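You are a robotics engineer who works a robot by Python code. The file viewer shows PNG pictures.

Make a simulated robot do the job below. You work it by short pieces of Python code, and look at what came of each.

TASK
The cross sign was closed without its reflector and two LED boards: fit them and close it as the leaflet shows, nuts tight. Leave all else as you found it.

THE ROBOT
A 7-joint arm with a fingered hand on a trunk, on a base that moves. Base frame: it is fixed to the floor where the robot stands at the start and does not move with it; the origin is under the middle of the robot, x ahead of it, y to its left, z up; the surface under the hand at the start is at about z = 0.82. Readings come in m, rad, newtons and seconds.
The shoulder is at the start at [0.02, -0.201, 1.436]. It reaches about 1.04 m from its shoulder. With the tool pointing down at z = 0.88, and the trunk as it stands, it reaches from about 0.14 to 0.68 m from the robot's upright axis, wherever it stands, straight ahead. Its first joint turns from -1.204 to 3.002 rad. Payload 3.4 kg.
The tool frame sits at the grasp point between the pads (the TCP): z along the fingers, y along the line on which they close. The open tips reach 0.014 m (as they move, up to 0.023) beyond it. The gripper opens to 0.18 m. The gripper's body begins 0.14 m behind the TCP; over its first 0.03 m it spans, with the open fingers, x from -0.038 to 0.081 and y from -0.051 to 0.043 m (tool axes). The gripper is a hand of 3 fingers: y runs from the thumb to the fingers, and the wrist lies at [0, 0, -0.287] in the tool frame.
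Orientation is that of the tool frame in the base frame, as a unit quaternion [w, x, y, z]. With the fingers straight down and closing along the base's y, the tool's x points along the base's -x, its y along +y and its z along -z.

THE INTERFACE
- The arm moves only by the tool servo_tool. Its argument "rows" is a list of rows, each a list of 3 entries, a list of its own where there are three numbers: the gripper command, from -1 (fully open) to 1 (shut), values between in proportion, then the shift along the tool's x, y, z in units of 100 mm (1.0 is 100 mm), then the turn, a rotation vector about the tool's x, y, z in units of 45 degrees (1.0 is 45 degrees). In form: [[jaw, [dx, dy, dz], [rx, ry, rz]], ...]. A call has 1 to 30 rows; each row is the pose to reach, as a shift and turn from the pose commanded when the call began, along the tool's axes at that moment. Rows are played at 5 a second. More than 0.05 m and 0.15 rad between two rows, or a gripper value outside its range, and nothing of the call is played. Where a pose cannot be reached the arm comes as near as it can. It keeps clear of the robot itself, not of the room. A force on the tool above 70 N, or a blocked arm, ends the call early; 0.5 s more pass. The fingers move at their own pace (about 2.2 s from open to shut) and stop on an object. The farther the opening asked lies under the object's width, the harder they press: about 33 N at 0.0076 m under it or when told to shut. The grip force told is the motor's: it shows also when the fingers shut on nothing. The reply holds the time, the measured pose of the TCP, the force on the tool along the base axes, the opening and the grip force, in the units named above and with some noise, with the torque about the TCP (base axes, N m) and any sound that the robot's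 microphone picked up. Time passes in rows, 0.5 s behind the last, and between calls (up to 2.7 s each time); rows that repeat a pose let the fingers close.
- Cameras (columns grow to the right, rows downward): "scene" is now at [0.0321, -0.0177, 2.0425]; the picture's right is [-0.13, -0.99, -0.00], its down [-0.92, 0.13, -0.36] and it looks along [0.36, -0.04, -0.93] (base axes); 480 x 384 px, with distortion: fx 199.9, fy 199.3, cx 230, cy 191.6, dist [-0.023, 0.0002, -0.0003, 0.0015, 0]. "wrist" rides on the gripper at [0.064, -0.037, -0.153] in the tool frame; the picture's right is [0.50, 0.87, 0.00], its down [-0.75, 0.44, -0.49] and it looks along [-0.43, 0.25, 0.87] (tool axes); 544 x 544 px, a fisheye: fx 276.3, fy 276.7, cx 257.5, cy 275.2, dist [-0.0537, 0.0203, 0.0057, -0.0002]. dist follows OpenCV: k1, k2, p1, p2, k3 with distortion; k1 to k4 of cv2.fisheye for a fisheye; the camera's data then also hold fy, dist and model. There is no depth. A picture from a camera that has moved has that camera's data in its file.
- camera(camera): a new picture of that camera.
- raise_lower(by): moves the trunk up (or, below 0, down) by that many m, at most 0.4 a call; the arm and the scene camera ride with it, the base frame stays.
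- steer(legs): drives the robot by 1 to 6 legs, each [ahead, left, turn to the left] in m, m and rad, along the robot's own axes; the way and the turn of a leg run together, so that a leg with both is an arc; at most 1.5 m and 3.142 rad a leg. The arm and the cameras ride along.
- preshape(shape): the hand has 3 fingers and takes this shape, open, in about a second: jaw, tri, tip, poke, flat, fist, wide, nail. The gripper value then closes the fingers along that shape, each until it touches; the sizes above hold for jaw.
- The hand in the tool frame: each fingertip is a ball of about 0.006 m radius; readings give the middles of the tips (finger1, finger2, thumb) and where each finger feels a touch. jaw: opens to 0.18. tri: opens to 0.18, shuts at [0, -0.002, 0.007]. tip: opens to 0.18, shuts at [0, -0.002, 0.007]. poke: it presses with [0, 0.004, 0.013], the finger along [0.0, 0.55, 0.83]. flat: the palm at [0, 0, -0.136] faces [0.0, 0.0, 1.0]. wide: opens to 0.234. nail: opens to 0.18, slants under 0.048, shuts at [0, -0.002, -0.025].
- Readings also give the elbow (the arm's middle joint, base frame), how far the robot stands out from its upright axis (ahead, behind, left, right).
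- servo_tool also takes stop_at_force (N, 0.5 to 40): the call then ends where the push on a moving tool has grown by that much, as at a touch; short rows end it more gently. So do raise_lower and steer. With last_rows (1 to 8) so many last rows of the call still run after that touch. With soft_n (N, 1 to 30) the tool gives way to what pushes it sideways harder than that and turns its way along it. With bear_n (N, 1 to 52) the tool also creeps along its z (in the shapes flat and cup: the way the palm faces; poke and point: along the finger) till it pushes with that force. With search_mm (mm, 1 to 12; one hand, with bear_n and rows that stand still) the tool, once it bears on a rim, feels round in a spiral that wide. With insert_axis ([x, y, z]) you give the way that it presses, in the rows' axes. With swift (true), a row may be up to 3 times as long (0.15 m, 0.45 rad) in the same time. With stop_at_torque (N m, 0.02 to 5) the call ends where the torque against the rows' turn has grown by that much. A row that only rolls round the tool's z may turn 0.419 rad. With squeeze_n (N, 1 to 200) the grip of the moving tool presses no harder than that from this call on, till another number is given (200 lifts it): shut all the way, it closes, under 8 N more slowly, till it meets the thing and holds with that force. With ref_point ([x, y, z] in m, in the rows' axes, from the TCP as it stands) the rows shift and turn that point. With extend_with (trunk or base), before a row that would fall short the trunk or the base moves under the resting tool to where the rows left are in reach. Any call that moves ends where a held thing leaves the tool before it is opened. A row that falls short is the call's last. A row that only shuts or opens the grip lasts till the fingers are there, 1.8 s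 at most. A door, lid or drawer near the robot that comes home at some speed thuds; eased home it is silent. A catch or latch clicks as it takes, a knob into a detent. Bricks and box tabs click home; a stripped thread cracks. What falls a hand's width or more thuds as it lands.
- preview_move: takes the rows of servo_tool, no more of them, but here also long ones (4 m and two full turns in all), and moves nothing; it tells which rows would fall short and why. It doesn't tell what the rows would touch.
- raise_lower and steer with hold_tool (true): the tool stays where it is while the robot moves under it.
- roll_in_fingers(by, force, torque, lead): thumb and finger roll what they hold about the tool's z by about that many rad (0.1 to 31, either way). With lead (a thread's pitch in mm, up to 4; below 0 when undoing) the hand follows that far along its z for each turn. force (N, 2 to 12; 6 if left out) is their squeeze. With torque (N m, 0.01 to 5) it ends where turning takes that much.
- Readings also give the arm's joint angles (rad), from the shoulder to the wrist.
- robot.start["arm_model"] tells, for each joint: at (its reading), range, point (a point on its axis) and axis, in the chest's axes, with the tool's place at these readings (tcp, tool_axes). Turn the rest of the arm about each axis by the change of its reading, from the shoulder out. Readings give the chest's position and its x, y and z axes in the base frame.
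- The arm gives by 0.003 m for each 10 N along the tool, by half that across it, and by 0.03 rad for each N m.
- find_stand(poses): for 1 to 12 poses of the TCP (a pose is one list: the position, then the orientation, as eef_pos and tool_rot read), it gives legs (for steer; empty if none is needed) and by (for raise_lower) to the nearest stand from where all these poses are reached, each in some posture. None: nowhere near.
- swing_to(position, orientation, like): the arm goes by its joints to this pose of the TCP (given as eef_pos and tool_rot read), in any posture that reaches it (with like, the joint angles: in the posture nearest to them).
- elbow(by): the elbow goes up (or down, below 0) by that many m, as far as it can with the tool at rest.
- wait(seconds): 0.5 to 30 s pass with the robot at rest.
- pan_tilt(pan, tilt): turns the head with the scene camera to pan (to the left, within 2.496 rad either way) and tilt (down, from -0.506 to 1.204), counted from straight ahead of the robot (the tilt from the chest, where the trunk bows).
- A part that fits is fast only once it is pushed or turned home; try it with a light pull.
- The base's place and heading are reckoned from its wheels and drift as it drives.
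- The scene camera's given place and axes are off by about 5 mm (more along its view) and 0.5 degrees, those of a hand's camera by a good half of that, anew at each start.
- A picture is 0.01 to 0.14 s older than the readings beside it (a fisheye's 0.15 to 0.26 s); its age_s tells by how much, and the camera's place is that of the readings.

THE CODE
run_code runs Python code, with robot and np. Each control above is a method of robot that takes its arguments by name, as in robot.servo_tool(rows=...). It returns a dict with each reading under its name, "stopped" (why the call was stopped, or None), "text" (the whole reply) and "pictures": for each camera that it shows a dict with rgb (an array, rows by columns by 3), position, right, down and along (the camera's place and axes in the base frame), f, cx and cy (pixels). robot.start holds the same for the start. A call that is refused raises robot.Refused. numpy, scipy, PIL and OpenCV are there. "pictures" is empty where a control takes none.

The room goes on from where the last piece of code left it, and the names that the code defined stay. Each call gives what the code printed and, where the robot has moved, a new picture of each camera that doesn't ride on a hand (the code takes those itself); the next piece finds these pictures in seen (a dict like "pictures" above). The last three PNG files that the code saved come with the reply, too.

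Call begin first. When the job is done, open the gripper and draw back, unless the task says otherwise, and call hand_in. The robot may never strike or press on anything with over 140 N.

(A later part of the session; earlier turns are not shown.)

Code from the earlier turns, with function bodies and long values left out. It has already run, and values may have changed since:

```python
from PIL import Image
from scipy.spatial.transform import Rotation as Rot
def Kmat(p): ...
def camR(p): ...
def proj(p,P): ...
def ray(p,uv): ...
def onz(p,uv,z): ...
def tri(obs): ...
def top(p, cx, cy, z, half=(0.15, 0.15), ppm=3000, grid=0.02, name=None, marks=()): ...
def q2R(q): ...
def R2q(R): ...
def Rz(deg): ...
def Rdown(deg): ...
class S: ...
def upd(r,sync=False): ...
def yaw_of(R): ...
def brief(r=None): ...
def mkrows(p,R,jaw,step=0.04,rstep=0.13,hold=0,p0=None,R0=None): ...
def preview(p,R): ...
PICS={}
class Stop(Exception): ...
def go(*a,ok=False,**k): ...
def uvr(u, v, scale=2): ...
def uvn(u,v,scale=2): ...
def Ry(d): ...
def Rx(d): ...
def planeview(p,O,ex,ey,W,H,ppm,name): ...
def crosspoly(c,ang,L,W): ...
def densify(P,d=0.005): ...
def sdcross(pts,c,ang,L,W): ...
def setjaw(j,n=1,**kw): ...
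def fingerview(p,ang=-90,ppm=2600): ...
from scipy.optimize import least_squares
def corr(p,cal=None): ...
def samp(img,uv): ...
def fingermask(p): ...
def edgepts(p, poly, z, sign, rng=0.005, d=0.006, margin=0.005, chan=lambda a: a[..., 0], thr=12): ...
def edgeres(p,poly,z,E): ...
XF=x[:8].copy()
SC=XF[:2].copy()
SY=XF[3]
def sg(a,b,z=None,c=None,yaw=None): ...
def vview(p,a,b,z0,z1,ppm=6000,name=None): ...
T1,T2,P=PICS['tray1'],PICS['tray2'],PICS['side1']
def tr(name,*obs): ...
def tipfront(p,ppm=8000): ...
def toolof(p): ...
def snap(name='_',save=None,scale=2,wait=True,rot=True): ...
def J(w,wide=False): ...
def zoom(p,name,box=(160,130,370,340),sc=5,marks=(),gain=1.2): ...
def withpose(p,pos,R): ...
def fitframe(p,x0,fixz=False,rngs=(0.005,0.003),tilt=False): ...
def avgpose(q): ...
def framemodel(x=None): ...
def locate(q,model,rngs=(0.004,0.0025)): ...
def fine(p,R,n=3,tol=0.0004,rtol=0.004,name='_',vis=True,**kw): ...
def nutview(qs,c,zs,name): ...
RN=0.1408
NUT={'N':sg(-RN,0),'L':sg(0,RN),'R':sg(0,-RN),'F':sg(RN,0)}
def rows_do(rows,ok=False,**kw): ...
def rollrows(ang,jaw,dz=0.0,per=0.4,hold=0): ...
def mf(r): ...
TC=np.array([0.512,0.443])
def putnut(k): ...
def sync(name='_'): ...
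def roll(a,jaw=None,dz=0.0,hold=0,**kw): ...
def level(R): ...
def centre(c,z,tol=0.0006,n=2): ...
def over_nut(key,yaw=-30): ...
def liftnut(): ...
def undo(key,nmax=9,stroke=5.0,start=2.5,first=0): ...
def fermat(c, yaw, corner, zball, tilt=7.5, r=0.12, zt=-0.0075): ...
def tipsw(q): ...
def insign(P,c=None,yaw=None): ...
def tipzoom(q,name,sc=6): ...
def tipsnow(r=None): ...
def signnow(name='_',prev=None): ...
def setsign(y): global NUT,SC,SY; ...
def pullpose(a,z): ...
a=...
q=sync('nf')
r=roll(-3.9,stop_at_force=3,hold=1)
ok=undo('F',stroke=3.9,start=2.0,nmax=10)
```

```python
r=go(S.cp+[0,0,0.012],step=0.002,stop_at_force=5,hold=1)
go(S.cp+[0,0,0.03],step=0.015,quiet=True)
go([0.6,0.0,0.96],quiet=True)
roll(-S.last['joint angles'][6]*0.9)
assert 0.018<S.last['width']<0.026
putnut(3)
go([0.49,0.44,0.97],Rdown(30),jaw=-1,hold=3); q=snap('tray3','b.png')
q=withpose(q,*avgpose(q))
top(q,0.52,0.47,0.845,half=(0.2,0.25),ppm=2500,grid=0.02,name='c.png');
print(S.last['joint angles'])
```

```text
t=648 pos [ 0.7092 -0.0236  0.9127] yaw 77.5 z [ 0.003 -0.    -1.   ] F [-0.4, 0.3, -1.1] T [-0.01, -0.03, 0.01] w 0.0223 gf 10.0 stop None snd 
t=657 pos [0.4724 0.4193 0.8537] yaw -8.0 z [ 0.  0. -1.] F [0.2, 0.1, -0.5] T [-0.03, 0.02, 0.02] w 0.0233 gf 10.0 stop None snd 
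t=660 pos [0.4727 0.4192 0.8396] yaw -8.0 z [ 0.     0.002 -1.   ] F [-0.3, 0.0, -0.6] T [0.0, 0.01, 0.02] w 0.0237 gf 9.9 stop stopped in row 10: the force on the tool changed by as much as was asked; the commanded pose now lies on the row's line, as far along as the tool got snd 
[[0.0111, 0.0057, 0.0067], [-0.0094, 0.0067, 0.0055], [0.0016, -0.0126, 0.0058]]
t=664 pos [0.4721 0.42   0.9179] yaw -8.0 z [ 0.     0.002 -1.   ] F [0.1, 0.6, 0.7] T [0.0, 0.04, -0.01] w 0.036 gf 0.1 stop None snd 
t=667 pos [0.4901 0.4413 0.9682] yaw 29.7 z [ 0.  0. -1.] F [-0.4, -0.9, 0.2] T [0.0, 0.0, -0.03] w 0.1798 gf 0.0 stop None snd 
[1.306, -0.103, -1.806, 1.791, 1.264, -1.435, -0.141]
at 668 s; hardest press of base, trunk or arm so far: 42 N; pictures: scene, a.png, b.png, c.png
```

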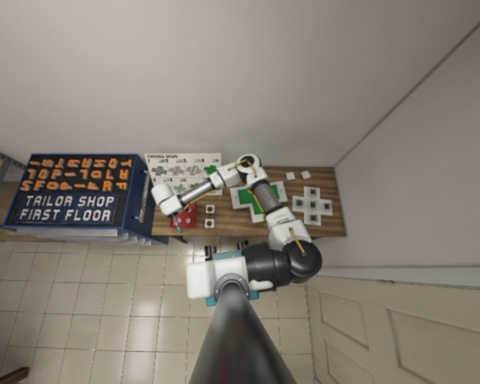

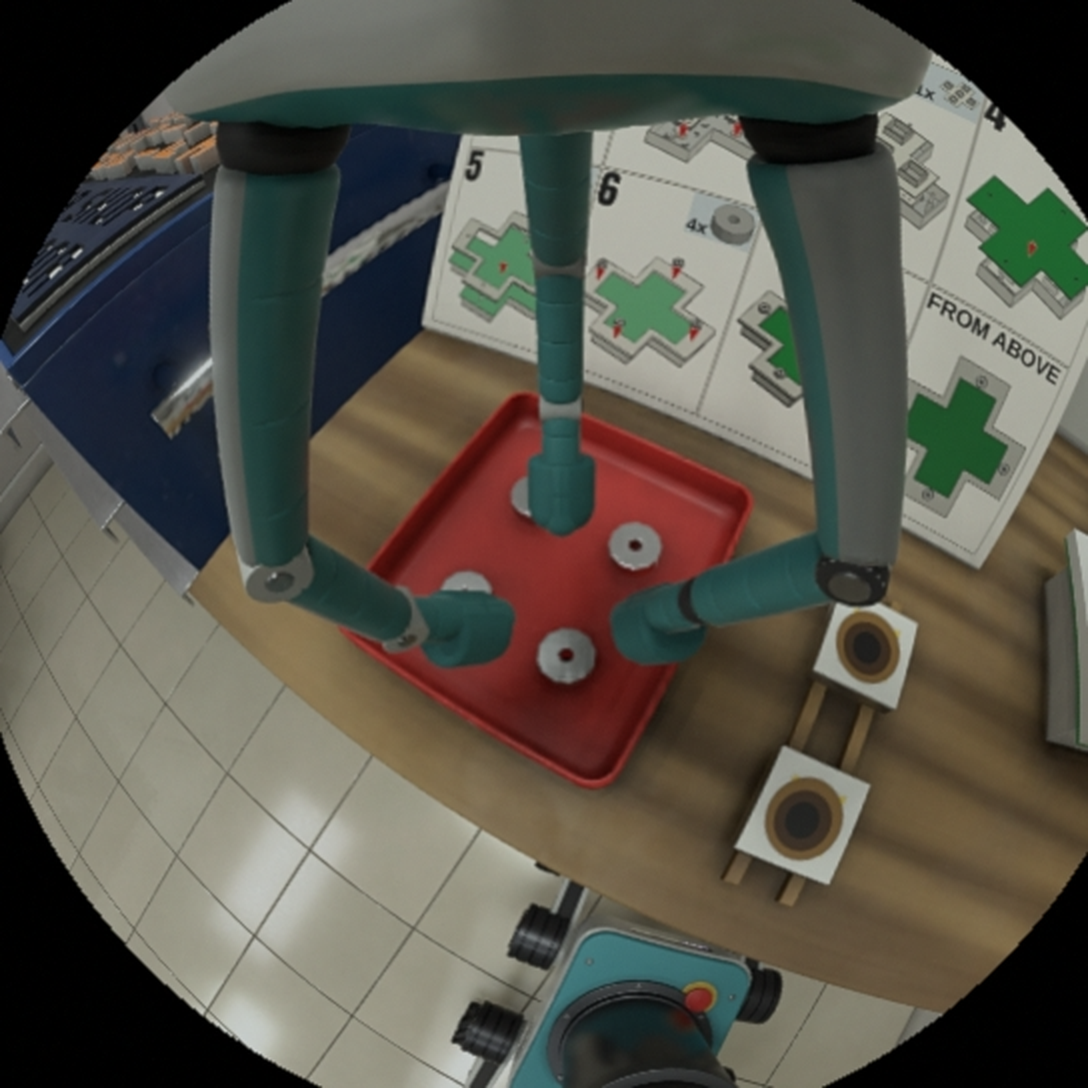

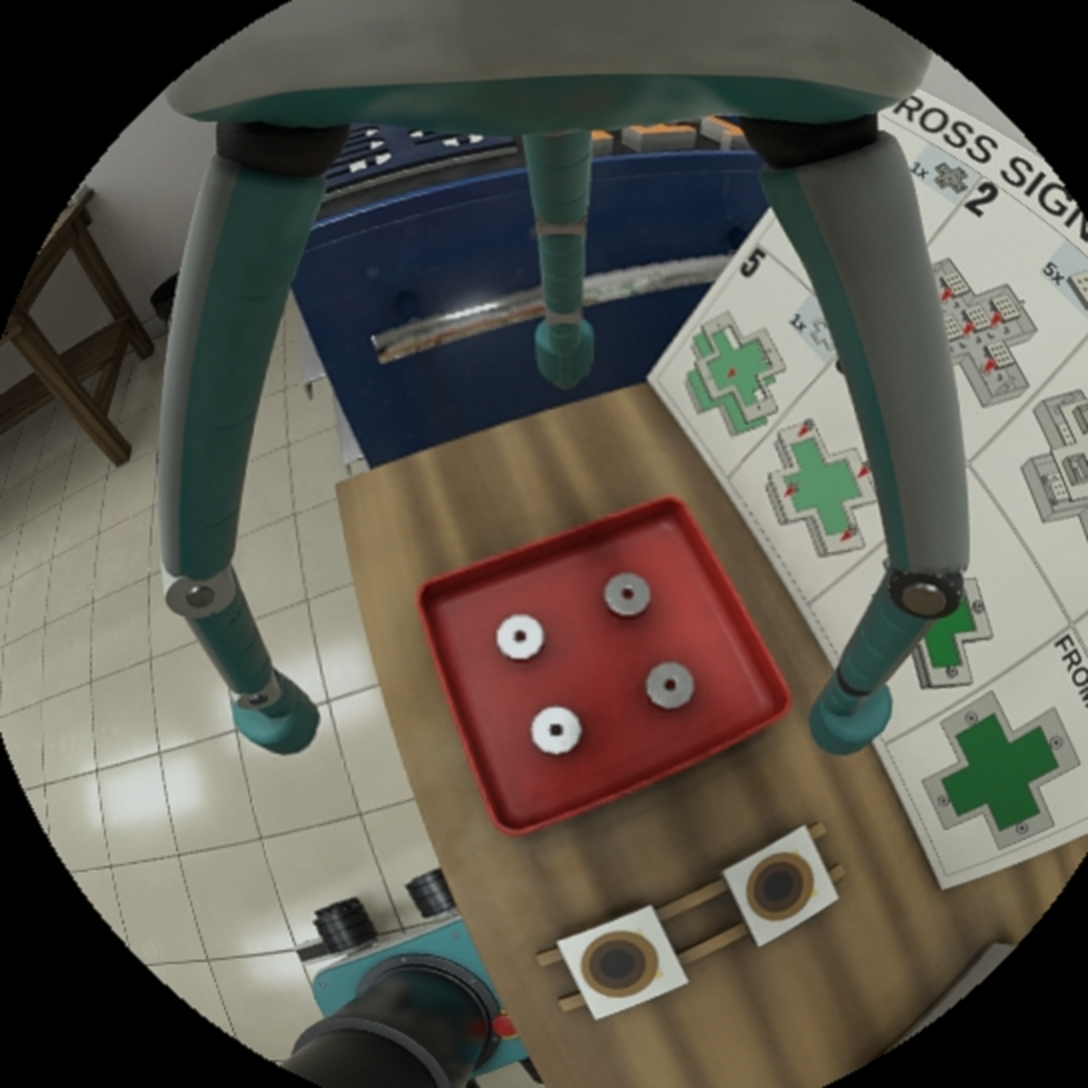

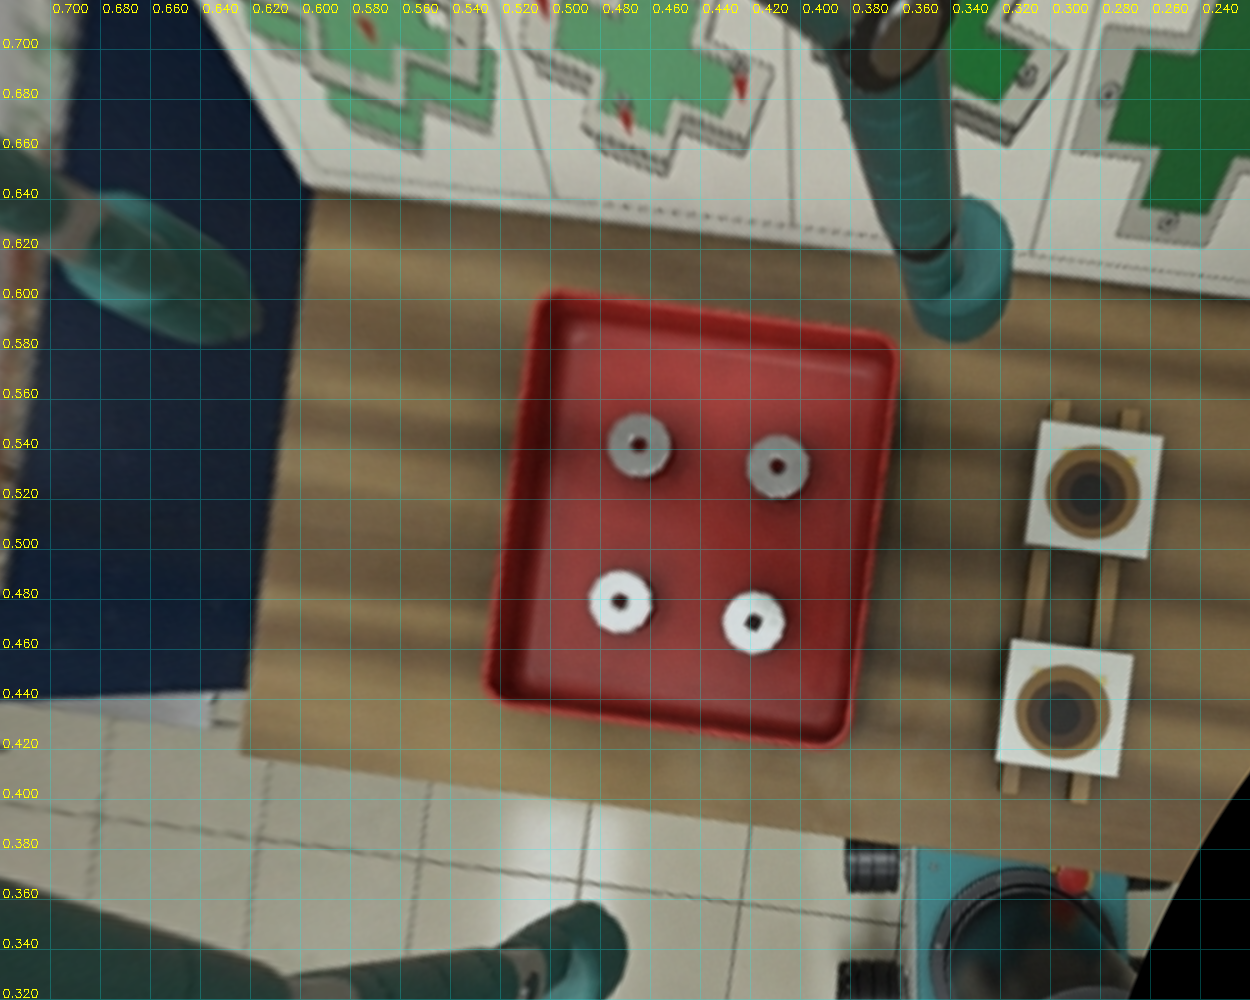

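```python
from scipy.spatial import ConvexHull
T3=withpose(PICS['tray3'],*avgpose(PICS['tray3'])); Tn=PICS['tray_n3']; Tn1=PICS['tray_n1']
tr('handle end',(T3,(374,340)),(Tn,(152,414)),(Tn1,(85,497)),(T1,(321,253)))
tr('handle end b',(T3,(381,361)),(Tn,(171,438)),(Tn1,(103,516)),(T1,(328,275)))
tr('leaf L',(T3,(648,381)),(Tn,(424,327)),(Tn1,(362,378)),(T2,(331,436)))
tr('leaf R',(T3,(944,889)),(Tn,(980,567)),(Tn1,(963,657)))
TY=-7.5
def rrect(a,b,r,n=200):
    P=[]
    for sx,sy,t0 in ((1,1,0),(-1,1,90),(-1,-1,180),(1,-1,270)):
        for t in np.radians(np.linspace(t0,t0+90,6)): P.append((sx*(a-r)+r*np.cos(t),sy*(b-r)+r*np.sin(t)))
    return densify(np.array(P),0.002)
rim=rrect(0.0825,0.0715,0.009)
def evalp(dx,dy,a,pad=0.004):
    on=(sdcross(rim,(dx,dy),a,XF[4],XF[5])<-0.001)&(sdcross(rim,(dx,dy),a,XF[6],XF[7])>pad)
    if on.sum()<3: return -1,0,0
    try: h=ConvexHull(rim[on])
    except Exception: return -1,0,0
    m=-(h.equations[:,:2]@np.array([dx,dy])+h.equations[:,2]).max()
    far=crosspoly((dx,dy),a,XF[4],XF[5])[:,0].max()
    tc=[np.linalg.norm(rim-(np.array([dx,dy])+0.104*np.array([np.cos(np.radians(a+c)),np.sin(np.radians(a+c))])),axis=1).min() for c in (45,135,225,315)]
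    return m,0.144-far,tc
res=[]
for a in range(-44,46,2):
    for dx in np.arange(-0.06,-0.02,0.002):
        for dy in np.arange(-0.04,0.021,0.004):
            m,c,tc=evalp(dx,dy,a)
            if m>0.01: res.append((m,c,dx,dy,a,*tc))
res=np.array(res)
for c in (0,0.004,0.008,0.012,0.016):
    m=res[res[:,1]>=c]
    if len(m): print(c,np.round(m[m[:,0].argmax()],3))
```

```text
handle end [0.4799 0.6804 0.8975] [array([-0.2, -0.4]), array([-0.6, -1.1]), array([1.4, 0.6]), array([-0.5,  0.3])]
handle end b [0.4799 0.6826 0.8749] [array([-0.2, -0.9]), array([ 0.7, -0.6]), array([0.1, 0.3]), array([-0.4,  0.7])]
leaf L [0.662  0.6144 0.8214] [array([0.3, 0.7]), array([0.8, 0.2]), array([-0.9, -0.5]), array([-0.7,  0. ])]
leaf R [0.6118 0.1955 0.825 ] [array([-0.1,  0.3]), array([0.3, 0. ]), array([-0.4, -0.3])]
0 [ 0.059  0.    -0.024 -0.008  0.     0.006  0.015  0.022  0.01 ]
0.004 [ 0.055  0.004 -0.028 -0.008  0.     0.006  0.019  0.025  0.01 ]
at 668 s; hardest press of base, trunk or arm so far: 42 N; pictures: none, as the robot has not moved
```

```python
TC0=np.array([0.512,0.4435])
def ty(a,b,z=None): return sg(a,b,z,c=TC,yaw=TY)
def redch(a): return a[...,0]-1.6*a[...,1]
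def rectpoly(c,ang,a,b): return np.array([(a,b),(-a,b),(-a,-b),(a,-b)])@Rz(ang)[:2,:2].T+np.asarray(c)[:2]
def fittray(q,c,ang):
    y=np.r_[c,ang]
    for rng in (0.01,0.004):
        E=edgepts(q,rectpoly(y[:2],y[2],0.084,0.073),0.845,1,rng,margin=0.015,chan=redch,thr=5)
        s=least_squares(lambda y:edgeres(q,rectpoly(y[:2],y[2],0.084,0.073),0.845,E)*1000,y,loss='cauchy',f_scale=0.5,x_scale=[1e-3,1e-3,0.3]); y=s.x
    return y,np.median(np.abs(s.fun)),len(E)
print(fittray(T3,TC0,TY)); TC=TC0.copy()
go(ty(-0.037,0,0.92),Rdown(-37.5),jaw=J(0.09),hold=3)
r=go(ty(-0.037,0,0.87),step=0.01,hold=1)
r=go(ty(-0.037,0,0.849),step=0.003,stop_at_force=2.5,hold=1)
q=snap('tp1','a.png')
r=go(ty(-0.037-0.03,0,0.849),step=0.003,stop_at_force=6,hold=2); print(mf(r),r.get('touch'))
r=go(ty(-0.037-0.022,0,0.849),step=0.004,hold=1)
r=go(S.cp+[0,0,0.03],step=0.005)
go(ty(0.02,0,0.97),Rdown(-37.5),jaw=-1,hold=3)
q=snap('tp2','b.png'); q=withpose(q,*avgpose(q)); print(fittray(q,ty(-0.022,0),TY))
top(q,0.5,0.47,0.845,half=(0.17,0.2),ppm=2500,grid=0.02,name='c.png');
```

```text
(array([ 0.51165624,  0.44495523, -7.80076657]), np.float64(0.5835466113673178), 88)
t=670 pos [0.4744 0.4482 0.9181] yaw -37.6 z [-0.003 -0.008 -1.   ] F [0.0, -0.2, 0.4] T [0.0, -0.01, -0.03] w 0.089 gf 0.0 stop None snd 
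t=672 pos [0.475  0.4471 0.8686] yaw -37.4 z [-0.001 -0.004 -1.   ] F [-1.1, 0.3, 0.4] T [-0.03, -0.01, -0.02] w 0.089 gf 0.0 stop None snd 
t=674 pos [0.4753 0.4468 0.8478] yaw -37.4 z [-0.001 -0.004 -1.   ] F [0.1, 0.1, 0.9] T [-0.01, 0.03, -0.02] w 0.089 gf 0.1 stop None snd 
t=677 pos [0.4445 0.4496 0.8475] yaw -37.6 z [-0.003 -0.008 -1.   ] F [1.1, -0.4, -0.5] T [0.02, -0.01, 0.0] w 0.0901 gf 0.0 stop None snd 
[ 0.75 -0.08  0.33] [None, None, [0.004, -0.0601, 0.0042]]
t=678 pos [0.4504 0.4494 0.848 ] yaw -37.6 z [-0.004 -0.005 -1.   ] F [0.0, 1.3, -0.5] T [0.0, 0.02, 0.0] w 0.09 gf 0.1 stop None snd 
t=680 pos [0.4539 0.4507 0.8788] yaw -37.6 z [-0.004 -0.005 -1.   ] F [-0.3, -0.3, 0.2] T [0.01, -0.02, 0.02] w 0.09 gf 0.0 stop None snd 
t=682 pos [0.5319 0.4398 0.9716] yaw -37.6 z [-0.004 -0.005 -1.   ] F [-0.4, -0.7, 0.0] T [0.01, 0.0, 0.0] w 0.18 gf 0.0 stop None snd 
(array([ 0.49214822,  0.4458508 , -6.30533808]), np.float64(0.7292521060526399), 88)
at 682 s; hardest press of base, trunk or arm so far: 42 N; pictures: scene, a.png, b.png, c.png
```

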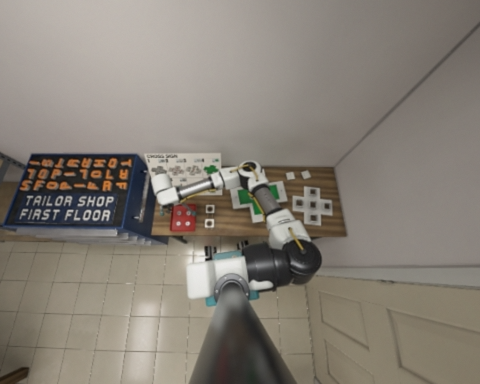

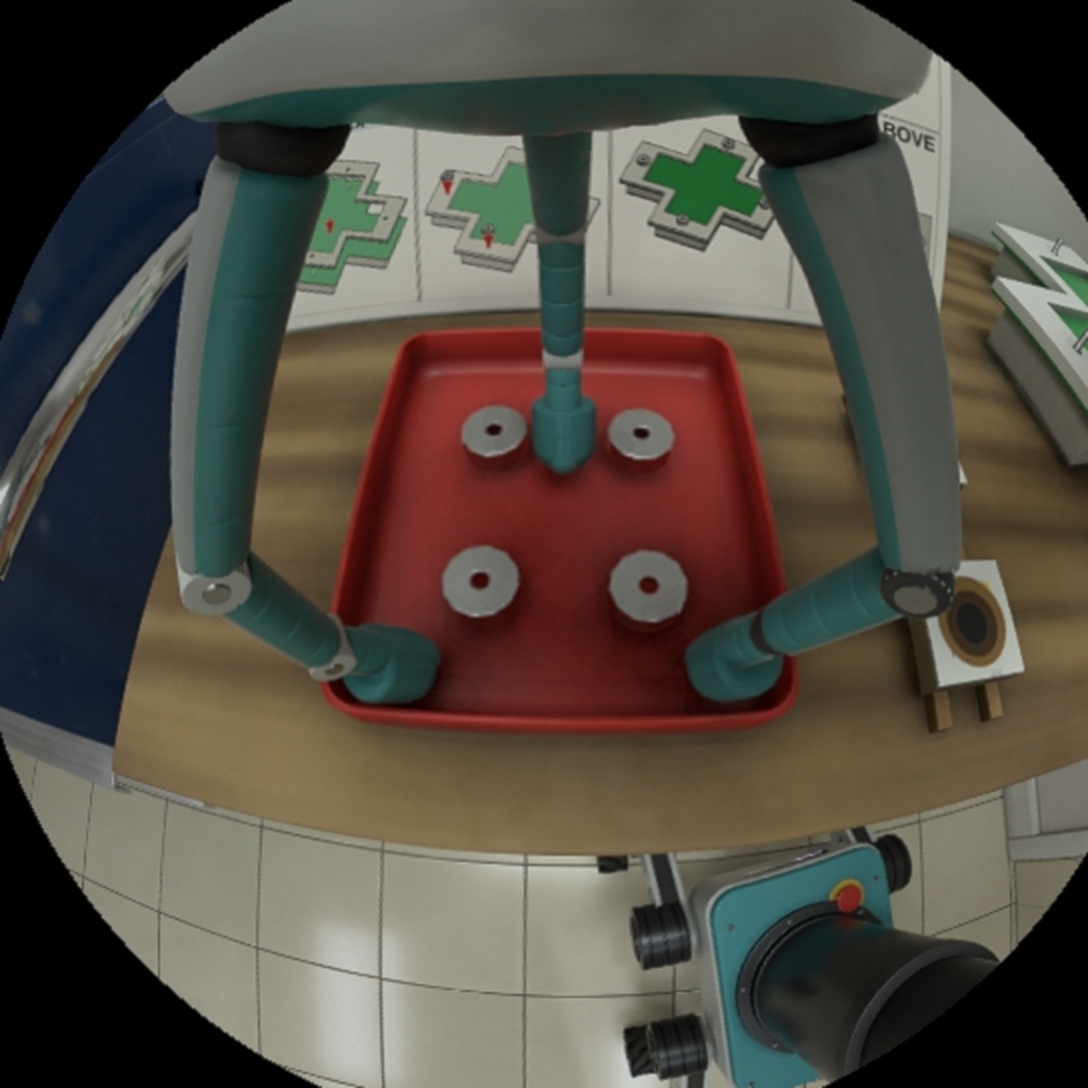

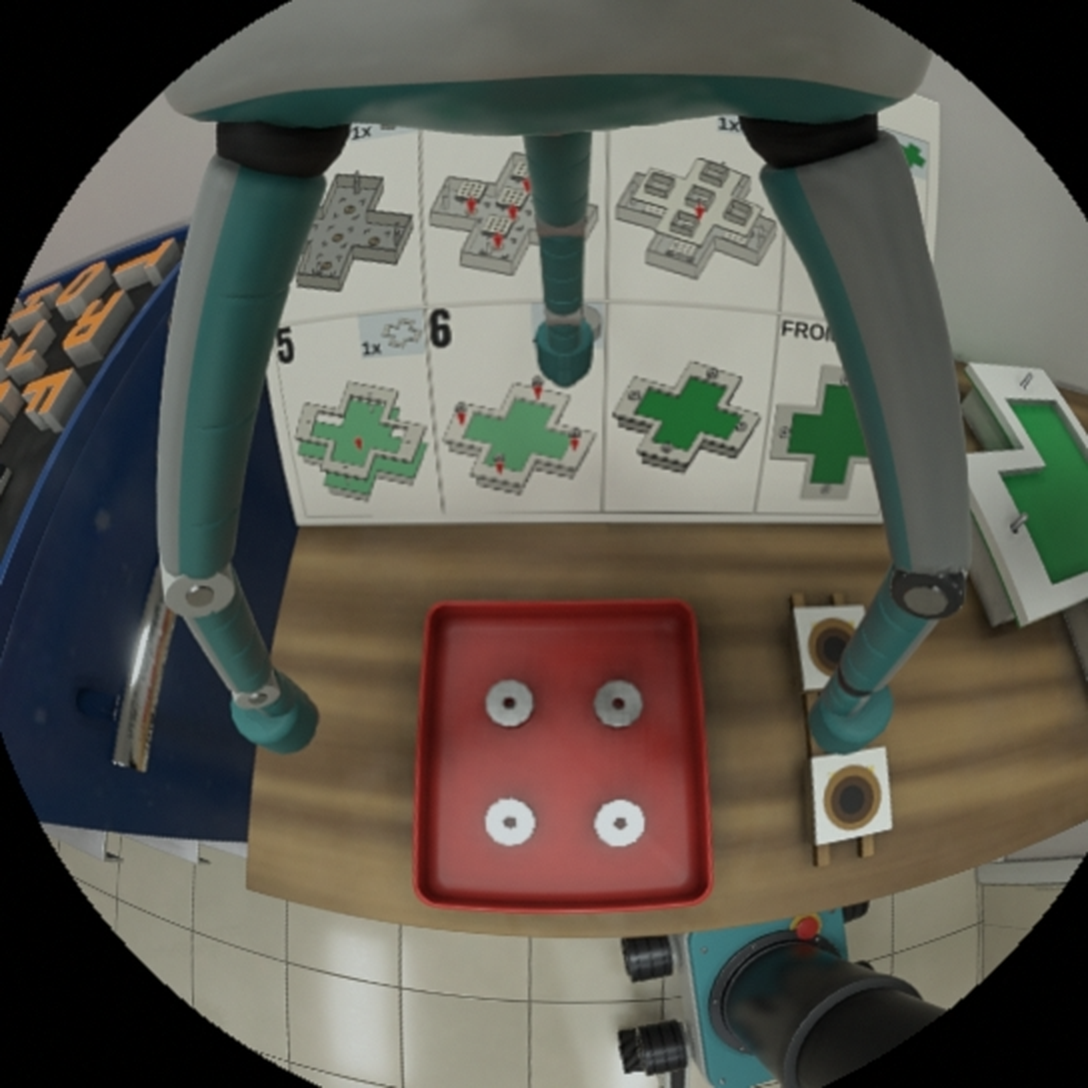

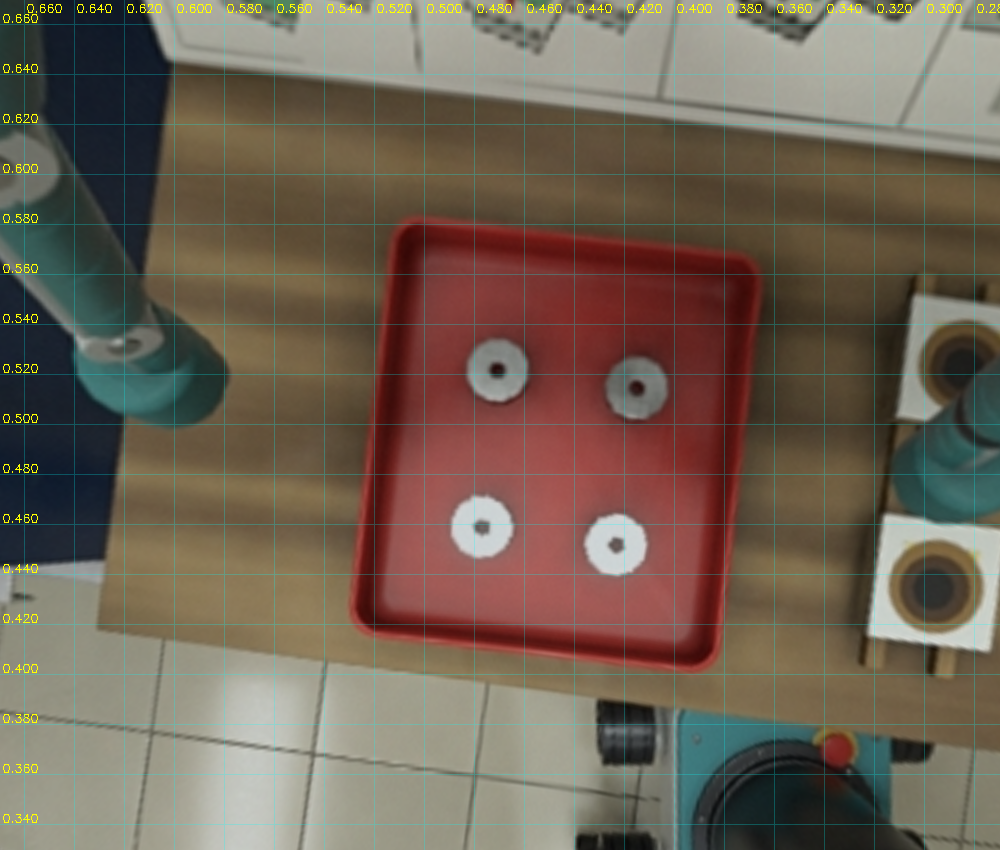

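```python
TC=np.array([0.4921,0.4465]); TY=-6.3
PARK=ty(-0.025,0.011); print(PARK)
def fermat(c,yaw,corner,zball,tilt=10.0,r=0.1185,zt=-0.0065):
    a=yaw+corner
    R=Rz(a)@Ry(-tilt)@Rdown(-30)
    m=np.array([np.cos(np.pi/6),-0.5,0])*r/2+[0,0,zt]
    return np.r_[c[:2],zball]-R@m,R
go([0.52,0.2,0.98],Rdown(20))
go([0.57,-0.02,0.98],Rdown(60),hold=1)
S.sx=XF[:4].copy(); q=signnow('g0'); setsign(S.sx)
upd(robot.preshape(shape='wide')); setjaw(-1,2)
p,R=fermat(SC,SY,135,0.93); go(p,R,hold=1)
def previewpath(poses):
    rows=[]
    for p,R in poses:
        rows.append([S.jaw,(S.cR.T@(p-S.cp)*10).tolist(),(Rot.from_matrix(S.cR.T@R).as_rotvec()/(np.pi/4)).tolist()])
    print(robot.preview_move(rows=rows)['text'])
previewpath([fermat(c,a,135,z) for c,a,z in (((0.51,0.06),-3,0.915),((0.465,0.16),TY,0.915),((0.46,0.3),TY,0.9),(PARK,TY,0.89),(PARK,TY,0.845))])
p,R=fermat(SC,SY,135,0.886); go(p,R,hold=1,step=0.01)
q=fine(p,R,name='g1',n=2); print(np.round(insign(tipsw(q)),4))
p,R=fermat(SC,SY,135,0.8675)
r=go(p,R,step=0.002,stop_at_force=2.5,ok=True,hold=2); print(r.get('touch'))
q=sync('g2'); print(np.round((q['eef']-p)*1000,1),np.round(insign(tipsw(q)),4),mf(S.last),S.last.get('touch'))
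tipzoom(q,'a.png')
```

```text
[0.46845805 0.46017693]
t=684 pos [0.5177 0.2005 0.9795] yaw 19.7 z [-0.005 -0.007 -1.   ] F [0.1, -0.8, -0.2] T [0.01, 0.0, -0.01] w 0.18 gf 0.1 stop None snd 
t=686 pos [ 0.5683 -0.0219  0.9782] yaw 59.8 z [-0.005 -0.007 -1.   ] F [-0.2, -0.4, 0.1] T [0.01, 0.0, -0.01] w 0.18 gf 0.1 stop None snd 
sign [ 0.5673 -0.0252  0.8729  1.2811] (np.float64(0.15771016270016794), 323)
t=691 pos [0.5229 0.0169 0.9348] yaw 105.7 z [-0.13   0.118 -0.984] F [0.1, -0.5, 0.3] T [-0.02, -0.01, 0.02] w 0.2333 gf 0.1 stop None snd 
every row is in reach
fingertips at the last pose, as now bent (base frame): [[0.386, 0.389, 0.847], [0.356, 0.599, 0.878], [0.554, 0.523, 0.845]]
t=692 pos [0.5231 0.0156 0.893 ] yaw 105.7 z [-0.13   0.118 -0.984] F [0.0, 0.7, -0.2] T [0.04, 0.04, -0.01] w 0.2333 gf 0.1 stop None snd 
fine 2 err mm [-0.15  0.21  0.22] mrad [1.5 0.1 5.1] (array([-0.2,  0.4, -0.4, -0.6,  0.8, -1.2]), 0.1, 252)
[[-0.0738 -0.0783  0.8888]
 [-0.1264  0.1274  0.9214]
 [ 0.0784  0.0726  0.8877]]
t=698 pos [0.5239 0.0146 0.8723] yaw 106.1 z [-0.123  0.119 -0.985] F [0.3, 0.3, 0.3] T [-0.06, -0.04, 0.0] w 0.2333 gf 0.0 stop None snd 
None
[-0.7 -0.5 -0. ] [[-0.0735 -0.0789  0.8705]
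 [-0.128   0.1264  0.9033]
 [ 0.0773  0.0733  0.8693]] [-0.05 -0.07  0.03] [[0.1082, 0.0556, -0.0134], None, None]
at 698 s; hardest press of base, trunk or arm so far: 42 N; pictures: scene, a.png
```

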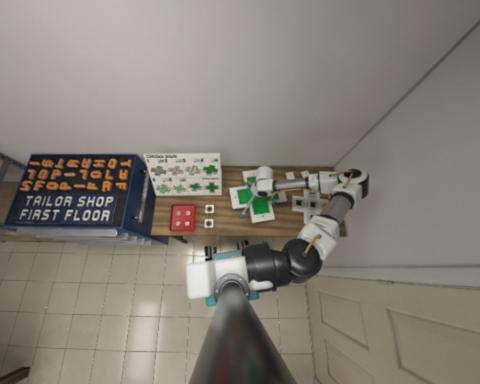

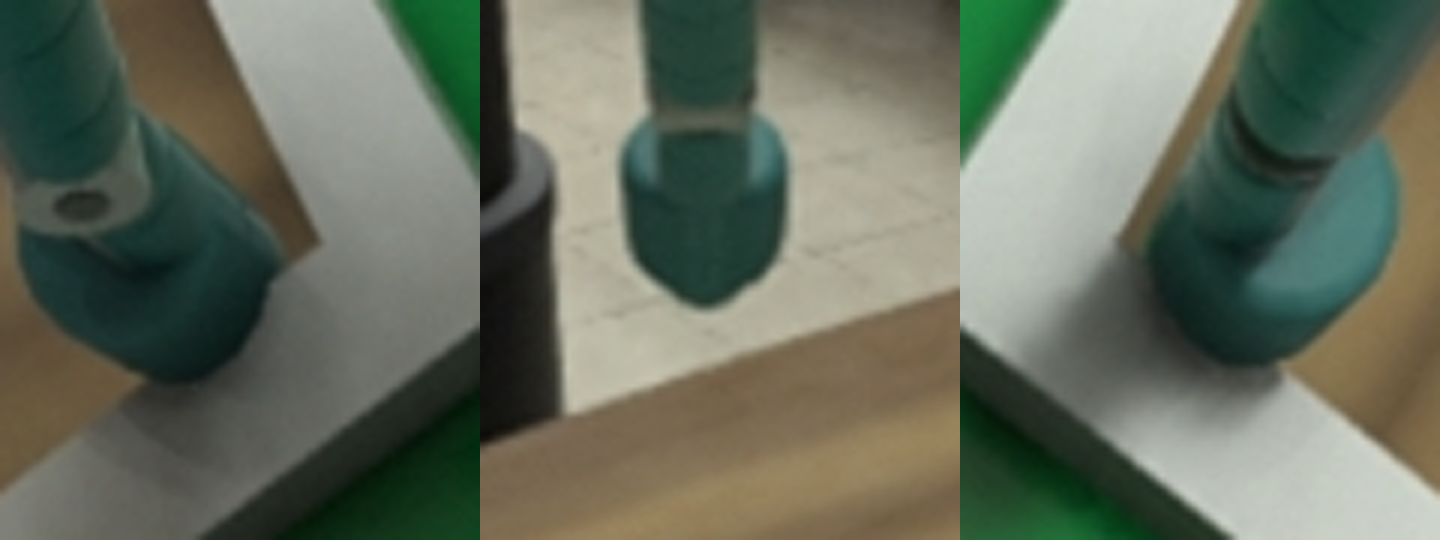

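```python
def status(tag=''):
    r=S.last; print(tag,'w',r['width'],'gf',r['gripper_force'],'F',mf(r),'T',r['ft_torque'],'\n    tips',r['fingertips'],'\n    touch',r.get('touch'))
def ease(fz=0.0,n=4,kxy=0.0005,kz=0.0005,tol=0.7,maxd=0.003,usez=True):
    for i in range(n):
        r=setjaw(S.jaw,5); f=mf(r)-[0,0,fz]
        if not usez: f[2]=0
        if np.abs(f).max()<tol: break
        d=np.clip(f*[kxy,kxy,kz],-maxd,maxd); go(S.cp+d,quiet=True,step=0.002,hold=1)
    print('ease',i,mf(S.last),S.last['ft_torque'])
for sq in (6,12,18,24):
    setjaw(1,6,squeeze_n=sq); status(sq)
    ease(fz=1.0,n=3)
    assert S.last['width']>0.14
status('end')
q=snap('g3'); q=withpose(q,*avgpose(q)); print(fitframe(q,XF)); tipzoom(q,'a.png'); zoom(q,'b.png',box=(0,0,544,544),sc=2);
```

```text
6 w 0.2152 gf 0.1 F [-0.37 -0.12  0.61] T [-0.07, 0.01, 0.0] 
    tips [[0.1025, 0.0606, -0.0074], [-0.0836, 0.0495, 0.007], [-0.0004, -0.1222, -0.0087]] 
    touch [[0.0994, 0.0546, -0.0112], None, [0.0057, -0.119, -0.0126]]
ease 2 [0.6 0.8 2.2] [-0.05, 0.0, -0.05]
12 w 0.184 gf 12.2 F [0.73 0.8  1.15] T [-0.05, -0.09, -0.09] 
    tips [[0.1006, 0.058, -0.0068], [-0.0352, 0.0196, 0.0073], [-0.0006, -0.1186, -0.0065]] 
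    touch [[0.097, 0.0563, -0.0096], [-0.0323, 0.0202, 0.007], [-0.0001, -0.1142, -0.0112]]
ease 1 [0.05 0.05 0.49] [0.01, -0.07, -0.06]
18 w 0.1829 gf 18.4 F [ 0.17 -0.52  0.75] T [-0.02, -0.05, 0.04] 
    tips [[0.1004, 0.0589, -0.006], [-0.0352, 0.0196, 0.0073], [-0.0001, -0.1181, -0.0068]] 
    touch [[0.097, 0.057, -0.0089], [-0.0321, 0.0201, 0.0071], [-0.0003, -0.1136, -0.0109]]
ease 0 [-0.43 -0.38  0.44] [-0.02, -0.03, -0.03]
24 w 0.1823 gf 23.9 F [ 1.35 -0.49  0.72] T [0.02, -0.06, -0.04] 
    tips [[0.1004, 0.0589, -0.006], [-0.0349, 0.0192, 0.0077], [-0.0003, -0.1179, -0.0079]] 
    touch [[0.0963, 0.0565, -0.009], [-0.0325, 0.02, 0.0074], [0.0, -0.113, -0.0104]]
ease 2 [-0.1  0.7  0.3] [0.03, -0.05, 0.01]
end w 0.1828 gf 23.7 F [-0.1  0.7  0.3] T [0.03, -0.05, 0.01] 
    tips [[0.1004, 0.0589, -0.006], [-0.0351, 0.0188, 0.0077], [0.0001, -0.118, -0.0071]] 
    touch [[0.0978, 0.0569, -0.0094], [-0.0319, 0.0199, 0.0083], [0.0003, -0.1135, -0.0107]]
(array([ 0.56821461, -0.02603745,  0.8736743 ,  1.46265624]), np.float64(0.11396671978055753), 200)
at 727 s; hardest press of base, trunk or arm so far: 42 N; pictures: scene, a.png, b.png
```

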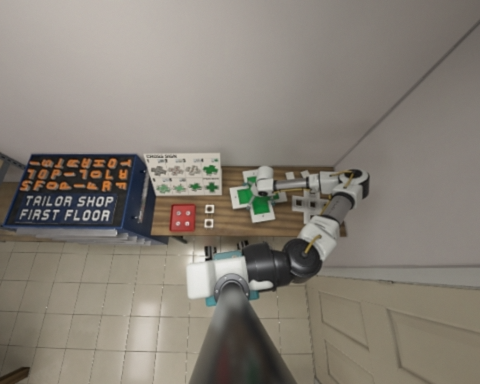

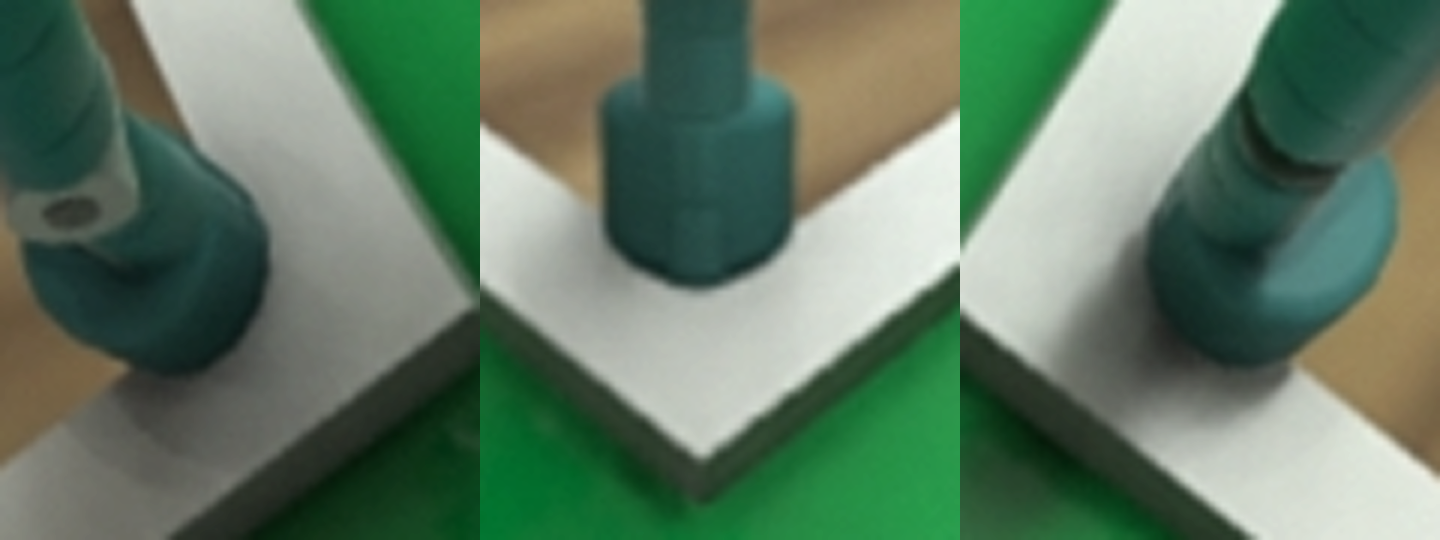

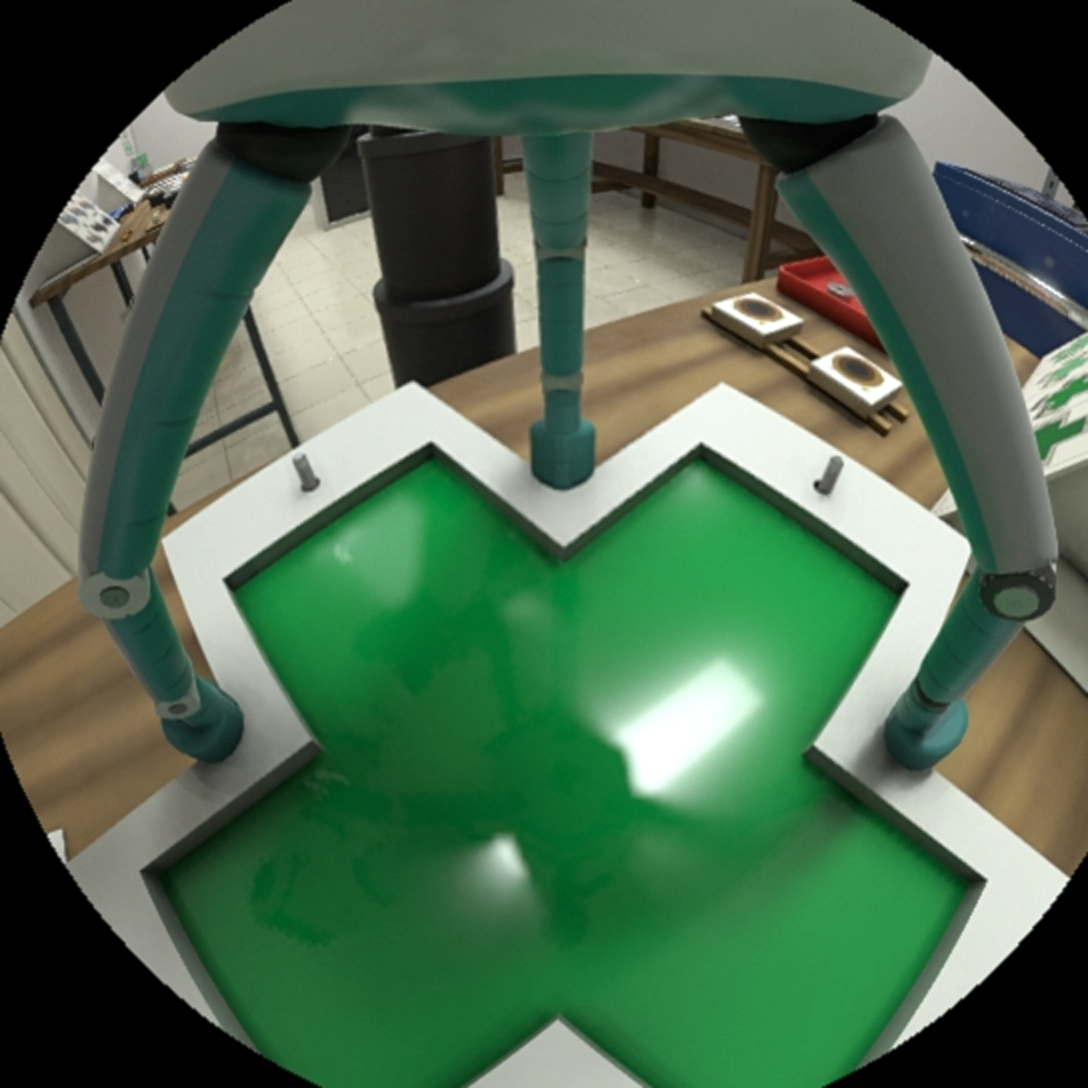

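```python
def fitplate(q,x0,L=None,rngs=(0.005,0.003),window=True,chan=None,thr=12):
    # x = cx,cy,z,yaw,tiltx,tilty (slopes dz/dx, dz/dy)
    y=np.r_[x0[:4],0,0] if len(x0)<6 else np.array(x0,float)
    def res(y,poly,E):
        if not E: return np.zeros(0)
        idx=np.array([e[0] for e in E]); uv=np.array([e[1] for e in E]); r=ray(q,uv); o=q['position']
        n=np.array([-y[4],-y[5],1]); t=((y[:3]-o)@n)/(r@n); X=(o+r*t[:,None])[:,:2]
        a=poly[idx];b=poly[(idx+1)%len(poly)];e=(b-a);e/=np.linalg.norm(e,axis=1,keepdims=True)
        return (X-a)[:,0]*e[:,1]-(X-a)[:,1]*e[:,0]
    kw={} if chan is None else dict(chan=chan); kw['thr']=thr
    for rng in rngs:
        zf=lambda P:y[2]+(P-y[:2])@y[4:6]
        E1=edgepts(q,crosspoly(y[:2],y[3],XF[4],XF[5]),zf,1,rng,**kw)
        E2=edgepts(q,crosspoly(y[:2],y[3],XF[6],XF[7]),zf,-1,rng,**kw) if window else []
        g=lambda y:np.r_[res(y,crosspoly(y[:2],y[3],XF[4],XF[5]),E1),res(y,crosspoly(y[:2],y[3],XF[6],XF[7]),E2)]*1000
        s=least_squares(g,y,loss='cauchy',f_scale=0.4,x_scale=[1e-3]*3+[0.3,0.005,0.005]); y=s.x
    return y,round(float(np.median(np.abs(s.fun))),2),len(s.fun)
def look(name='_'):
    q=snap(name); q=withpose(q,*avgpose(q)); PICS[name]=q; return q
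y0=fitplate(q,XF[:4]); print(np.round(y0[0],4),y0[1:]); e0=q['eef']
r=go(S.cp+[0,0,0.007],step=0.001,stop_at_force=8,hold=4); status()
q=look('g4'); y=fitplate(q,np.r_[y0[0][:3]+q['eef']-e0,y0[0][3:]]); print(q['eef']-e0,np.round(y[0],4),y[1:])
zoom(q,'b.png',box=(0,0,544,544),sc=2);
```

```text
[ 5.6800e-01 -2.6200e-02  8.7380e-01  1.3784e+00  2.7000e-03  1.2000e-03] (0.1, 200)
t=730 pos [0.5254 0.0134 0.8804] yaw 105.9 z [-0.127  0.123 -0.984] F [-0.1, 1.2, -2.0] T [0.05, 0.08, 0.01] w 0.182 gf 24.2 stop None snd 
 w 0.182 gf 24.2 F [ 0.25 -0.05 -2.16] T [0.05, 0.08, 0.01] 
    tips [[0.1004, 0.0589, -0.006], [-0.0351, 0.0188, 0.0077], [0.0001, -0.118, -0.0071]] 
    touch [[0.0962, 0.0567, -0.009], [-0.032, 0.0198, 0.0085], [0.0004, -0.1126, -0.0101]]
[ 0.00065904 -0.00023867  0.00650633] [ 0.5688 -0.0264  0.8796  1.4446 -0.0059  0.0021] (0.11, 194)
at 730 s; hardest press of base, trunk or arm so far: 42 N; pictures: scene, b.png
```

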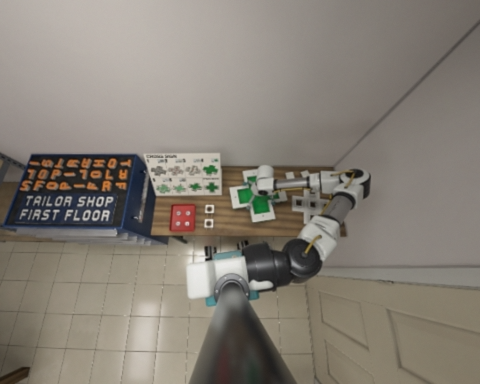

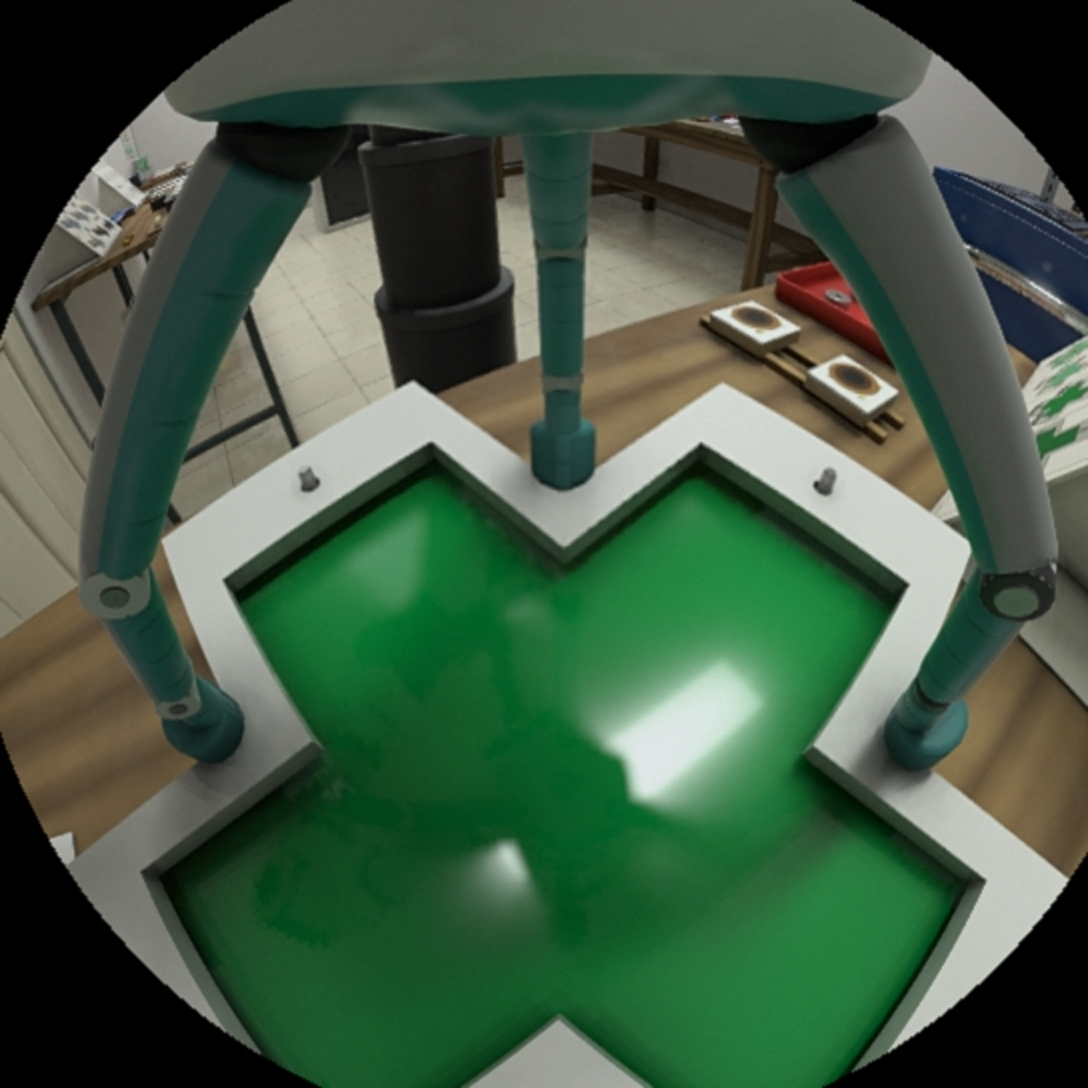

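```python
def inhand(q,y):
    n=np.array([-y[4],-y[5],1.]);n/=np.linalg.norm(n); ex=np.r_[Rz(y[3])[:2,0],0]; ex[2]=ex[:2]@y[4:6]; ex/=np.linalg.norm(ex)
    Rp=np.c_[ex,np.cross(n,ex),n]; return q['R'].T@(y[:3]-q['eef']),q['R'].T@Rp
def predplate(pos,R,H):
    c=pos+R@H[0]; Rp=R@H[1]; n=Rp[:,2]; return np.r_[c,np.degrees(np.arctan2(Rp[1,0],Rp[0,0])),-n[0]/n[2],-n[1]/n[2]]
H=inhand(q,y[0]); print(np.round(H[0],4))
upd(robot.wait(seconds=8))
def checkhold(name='_',**kw):
    global H
    q=look(name); y=fitplate(q,predplate(q['eef'],q['R'],H),**kw); H2=inhand(q,y[0])
    print('plate',np.round(y[0],4),y[1:],'slip mm',np.round((H2[0]-H[0])*1000,2),'mrad',np.round(Rot.from_matrix(H[1].T@H2[1]).as_rotvec()*1000,1),'F',mf(S.last),'w',S.last['width']); H=H2; return q,y[0]
q,y=checkhold('g5')
r=go(S.cp+[0,0,0.02],step=0.002,stop_at_force=4,hold=2)
r=go(S.cp+[0,0,0.015],step=0.004,hold=2)
q,y=checkhold('g6')
zoom(q,'b.png',box=(0,0,544,544),sc=2);
Image.fromarray(np.hstack([top(q,*sg(a,b,c=y,yaw=y[3]),y[2],half=(0.015,0.015),ppm=10000,grid=0,marks=[sg(a,b,c=y,yaw=y[3])]) for a,b in ((-RN,0),(0,RN),(RN,0),(0,-RN))])).save('a.png')
```

```text
[ 0.0504 -0.0294 -0.0102]
plate [ 0.5688 -0.0262  0.8798  1.2911 -0.0064  0.0032] (0.11, 198) slip mm [-0.11 -0.    0.08] mrad [ 1.1  0.4 -1.3] F [ 0.09  0.2  -2.1 ] w 0.182
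t=742 pos [0.5247 0.0139 0.9014] yaw 105.9 z [-0.127  0.123 -0.984] F [-0.1, -0.8, -1.7] T [0.09, 0.11, 0.01] w 0.182 gf 23.9 stop None snd 
t=744 pos [0.5263 0.0132 0.9155] yaw 105.9 z [-0.127  0.123 -0.984] F [0.0, 0.4, -1.6] T [0.08, 0.09, -0.02] w 0.182 gf 24.5 stop None snd 
plate [ 0.5694 -0.0272  0.9148  1.3244 -0.0063  0.0032] (0.13, 189) slip mm [-0.15  0.04  0.13] mrad [ 0.5  0.2 -0.5] F [-0.22 -0.34 -1.93] w 0.1819
at 744 s; hardest press of base, trunk or arm so far: 42 N; pictures: scene, b.png, a.png
```

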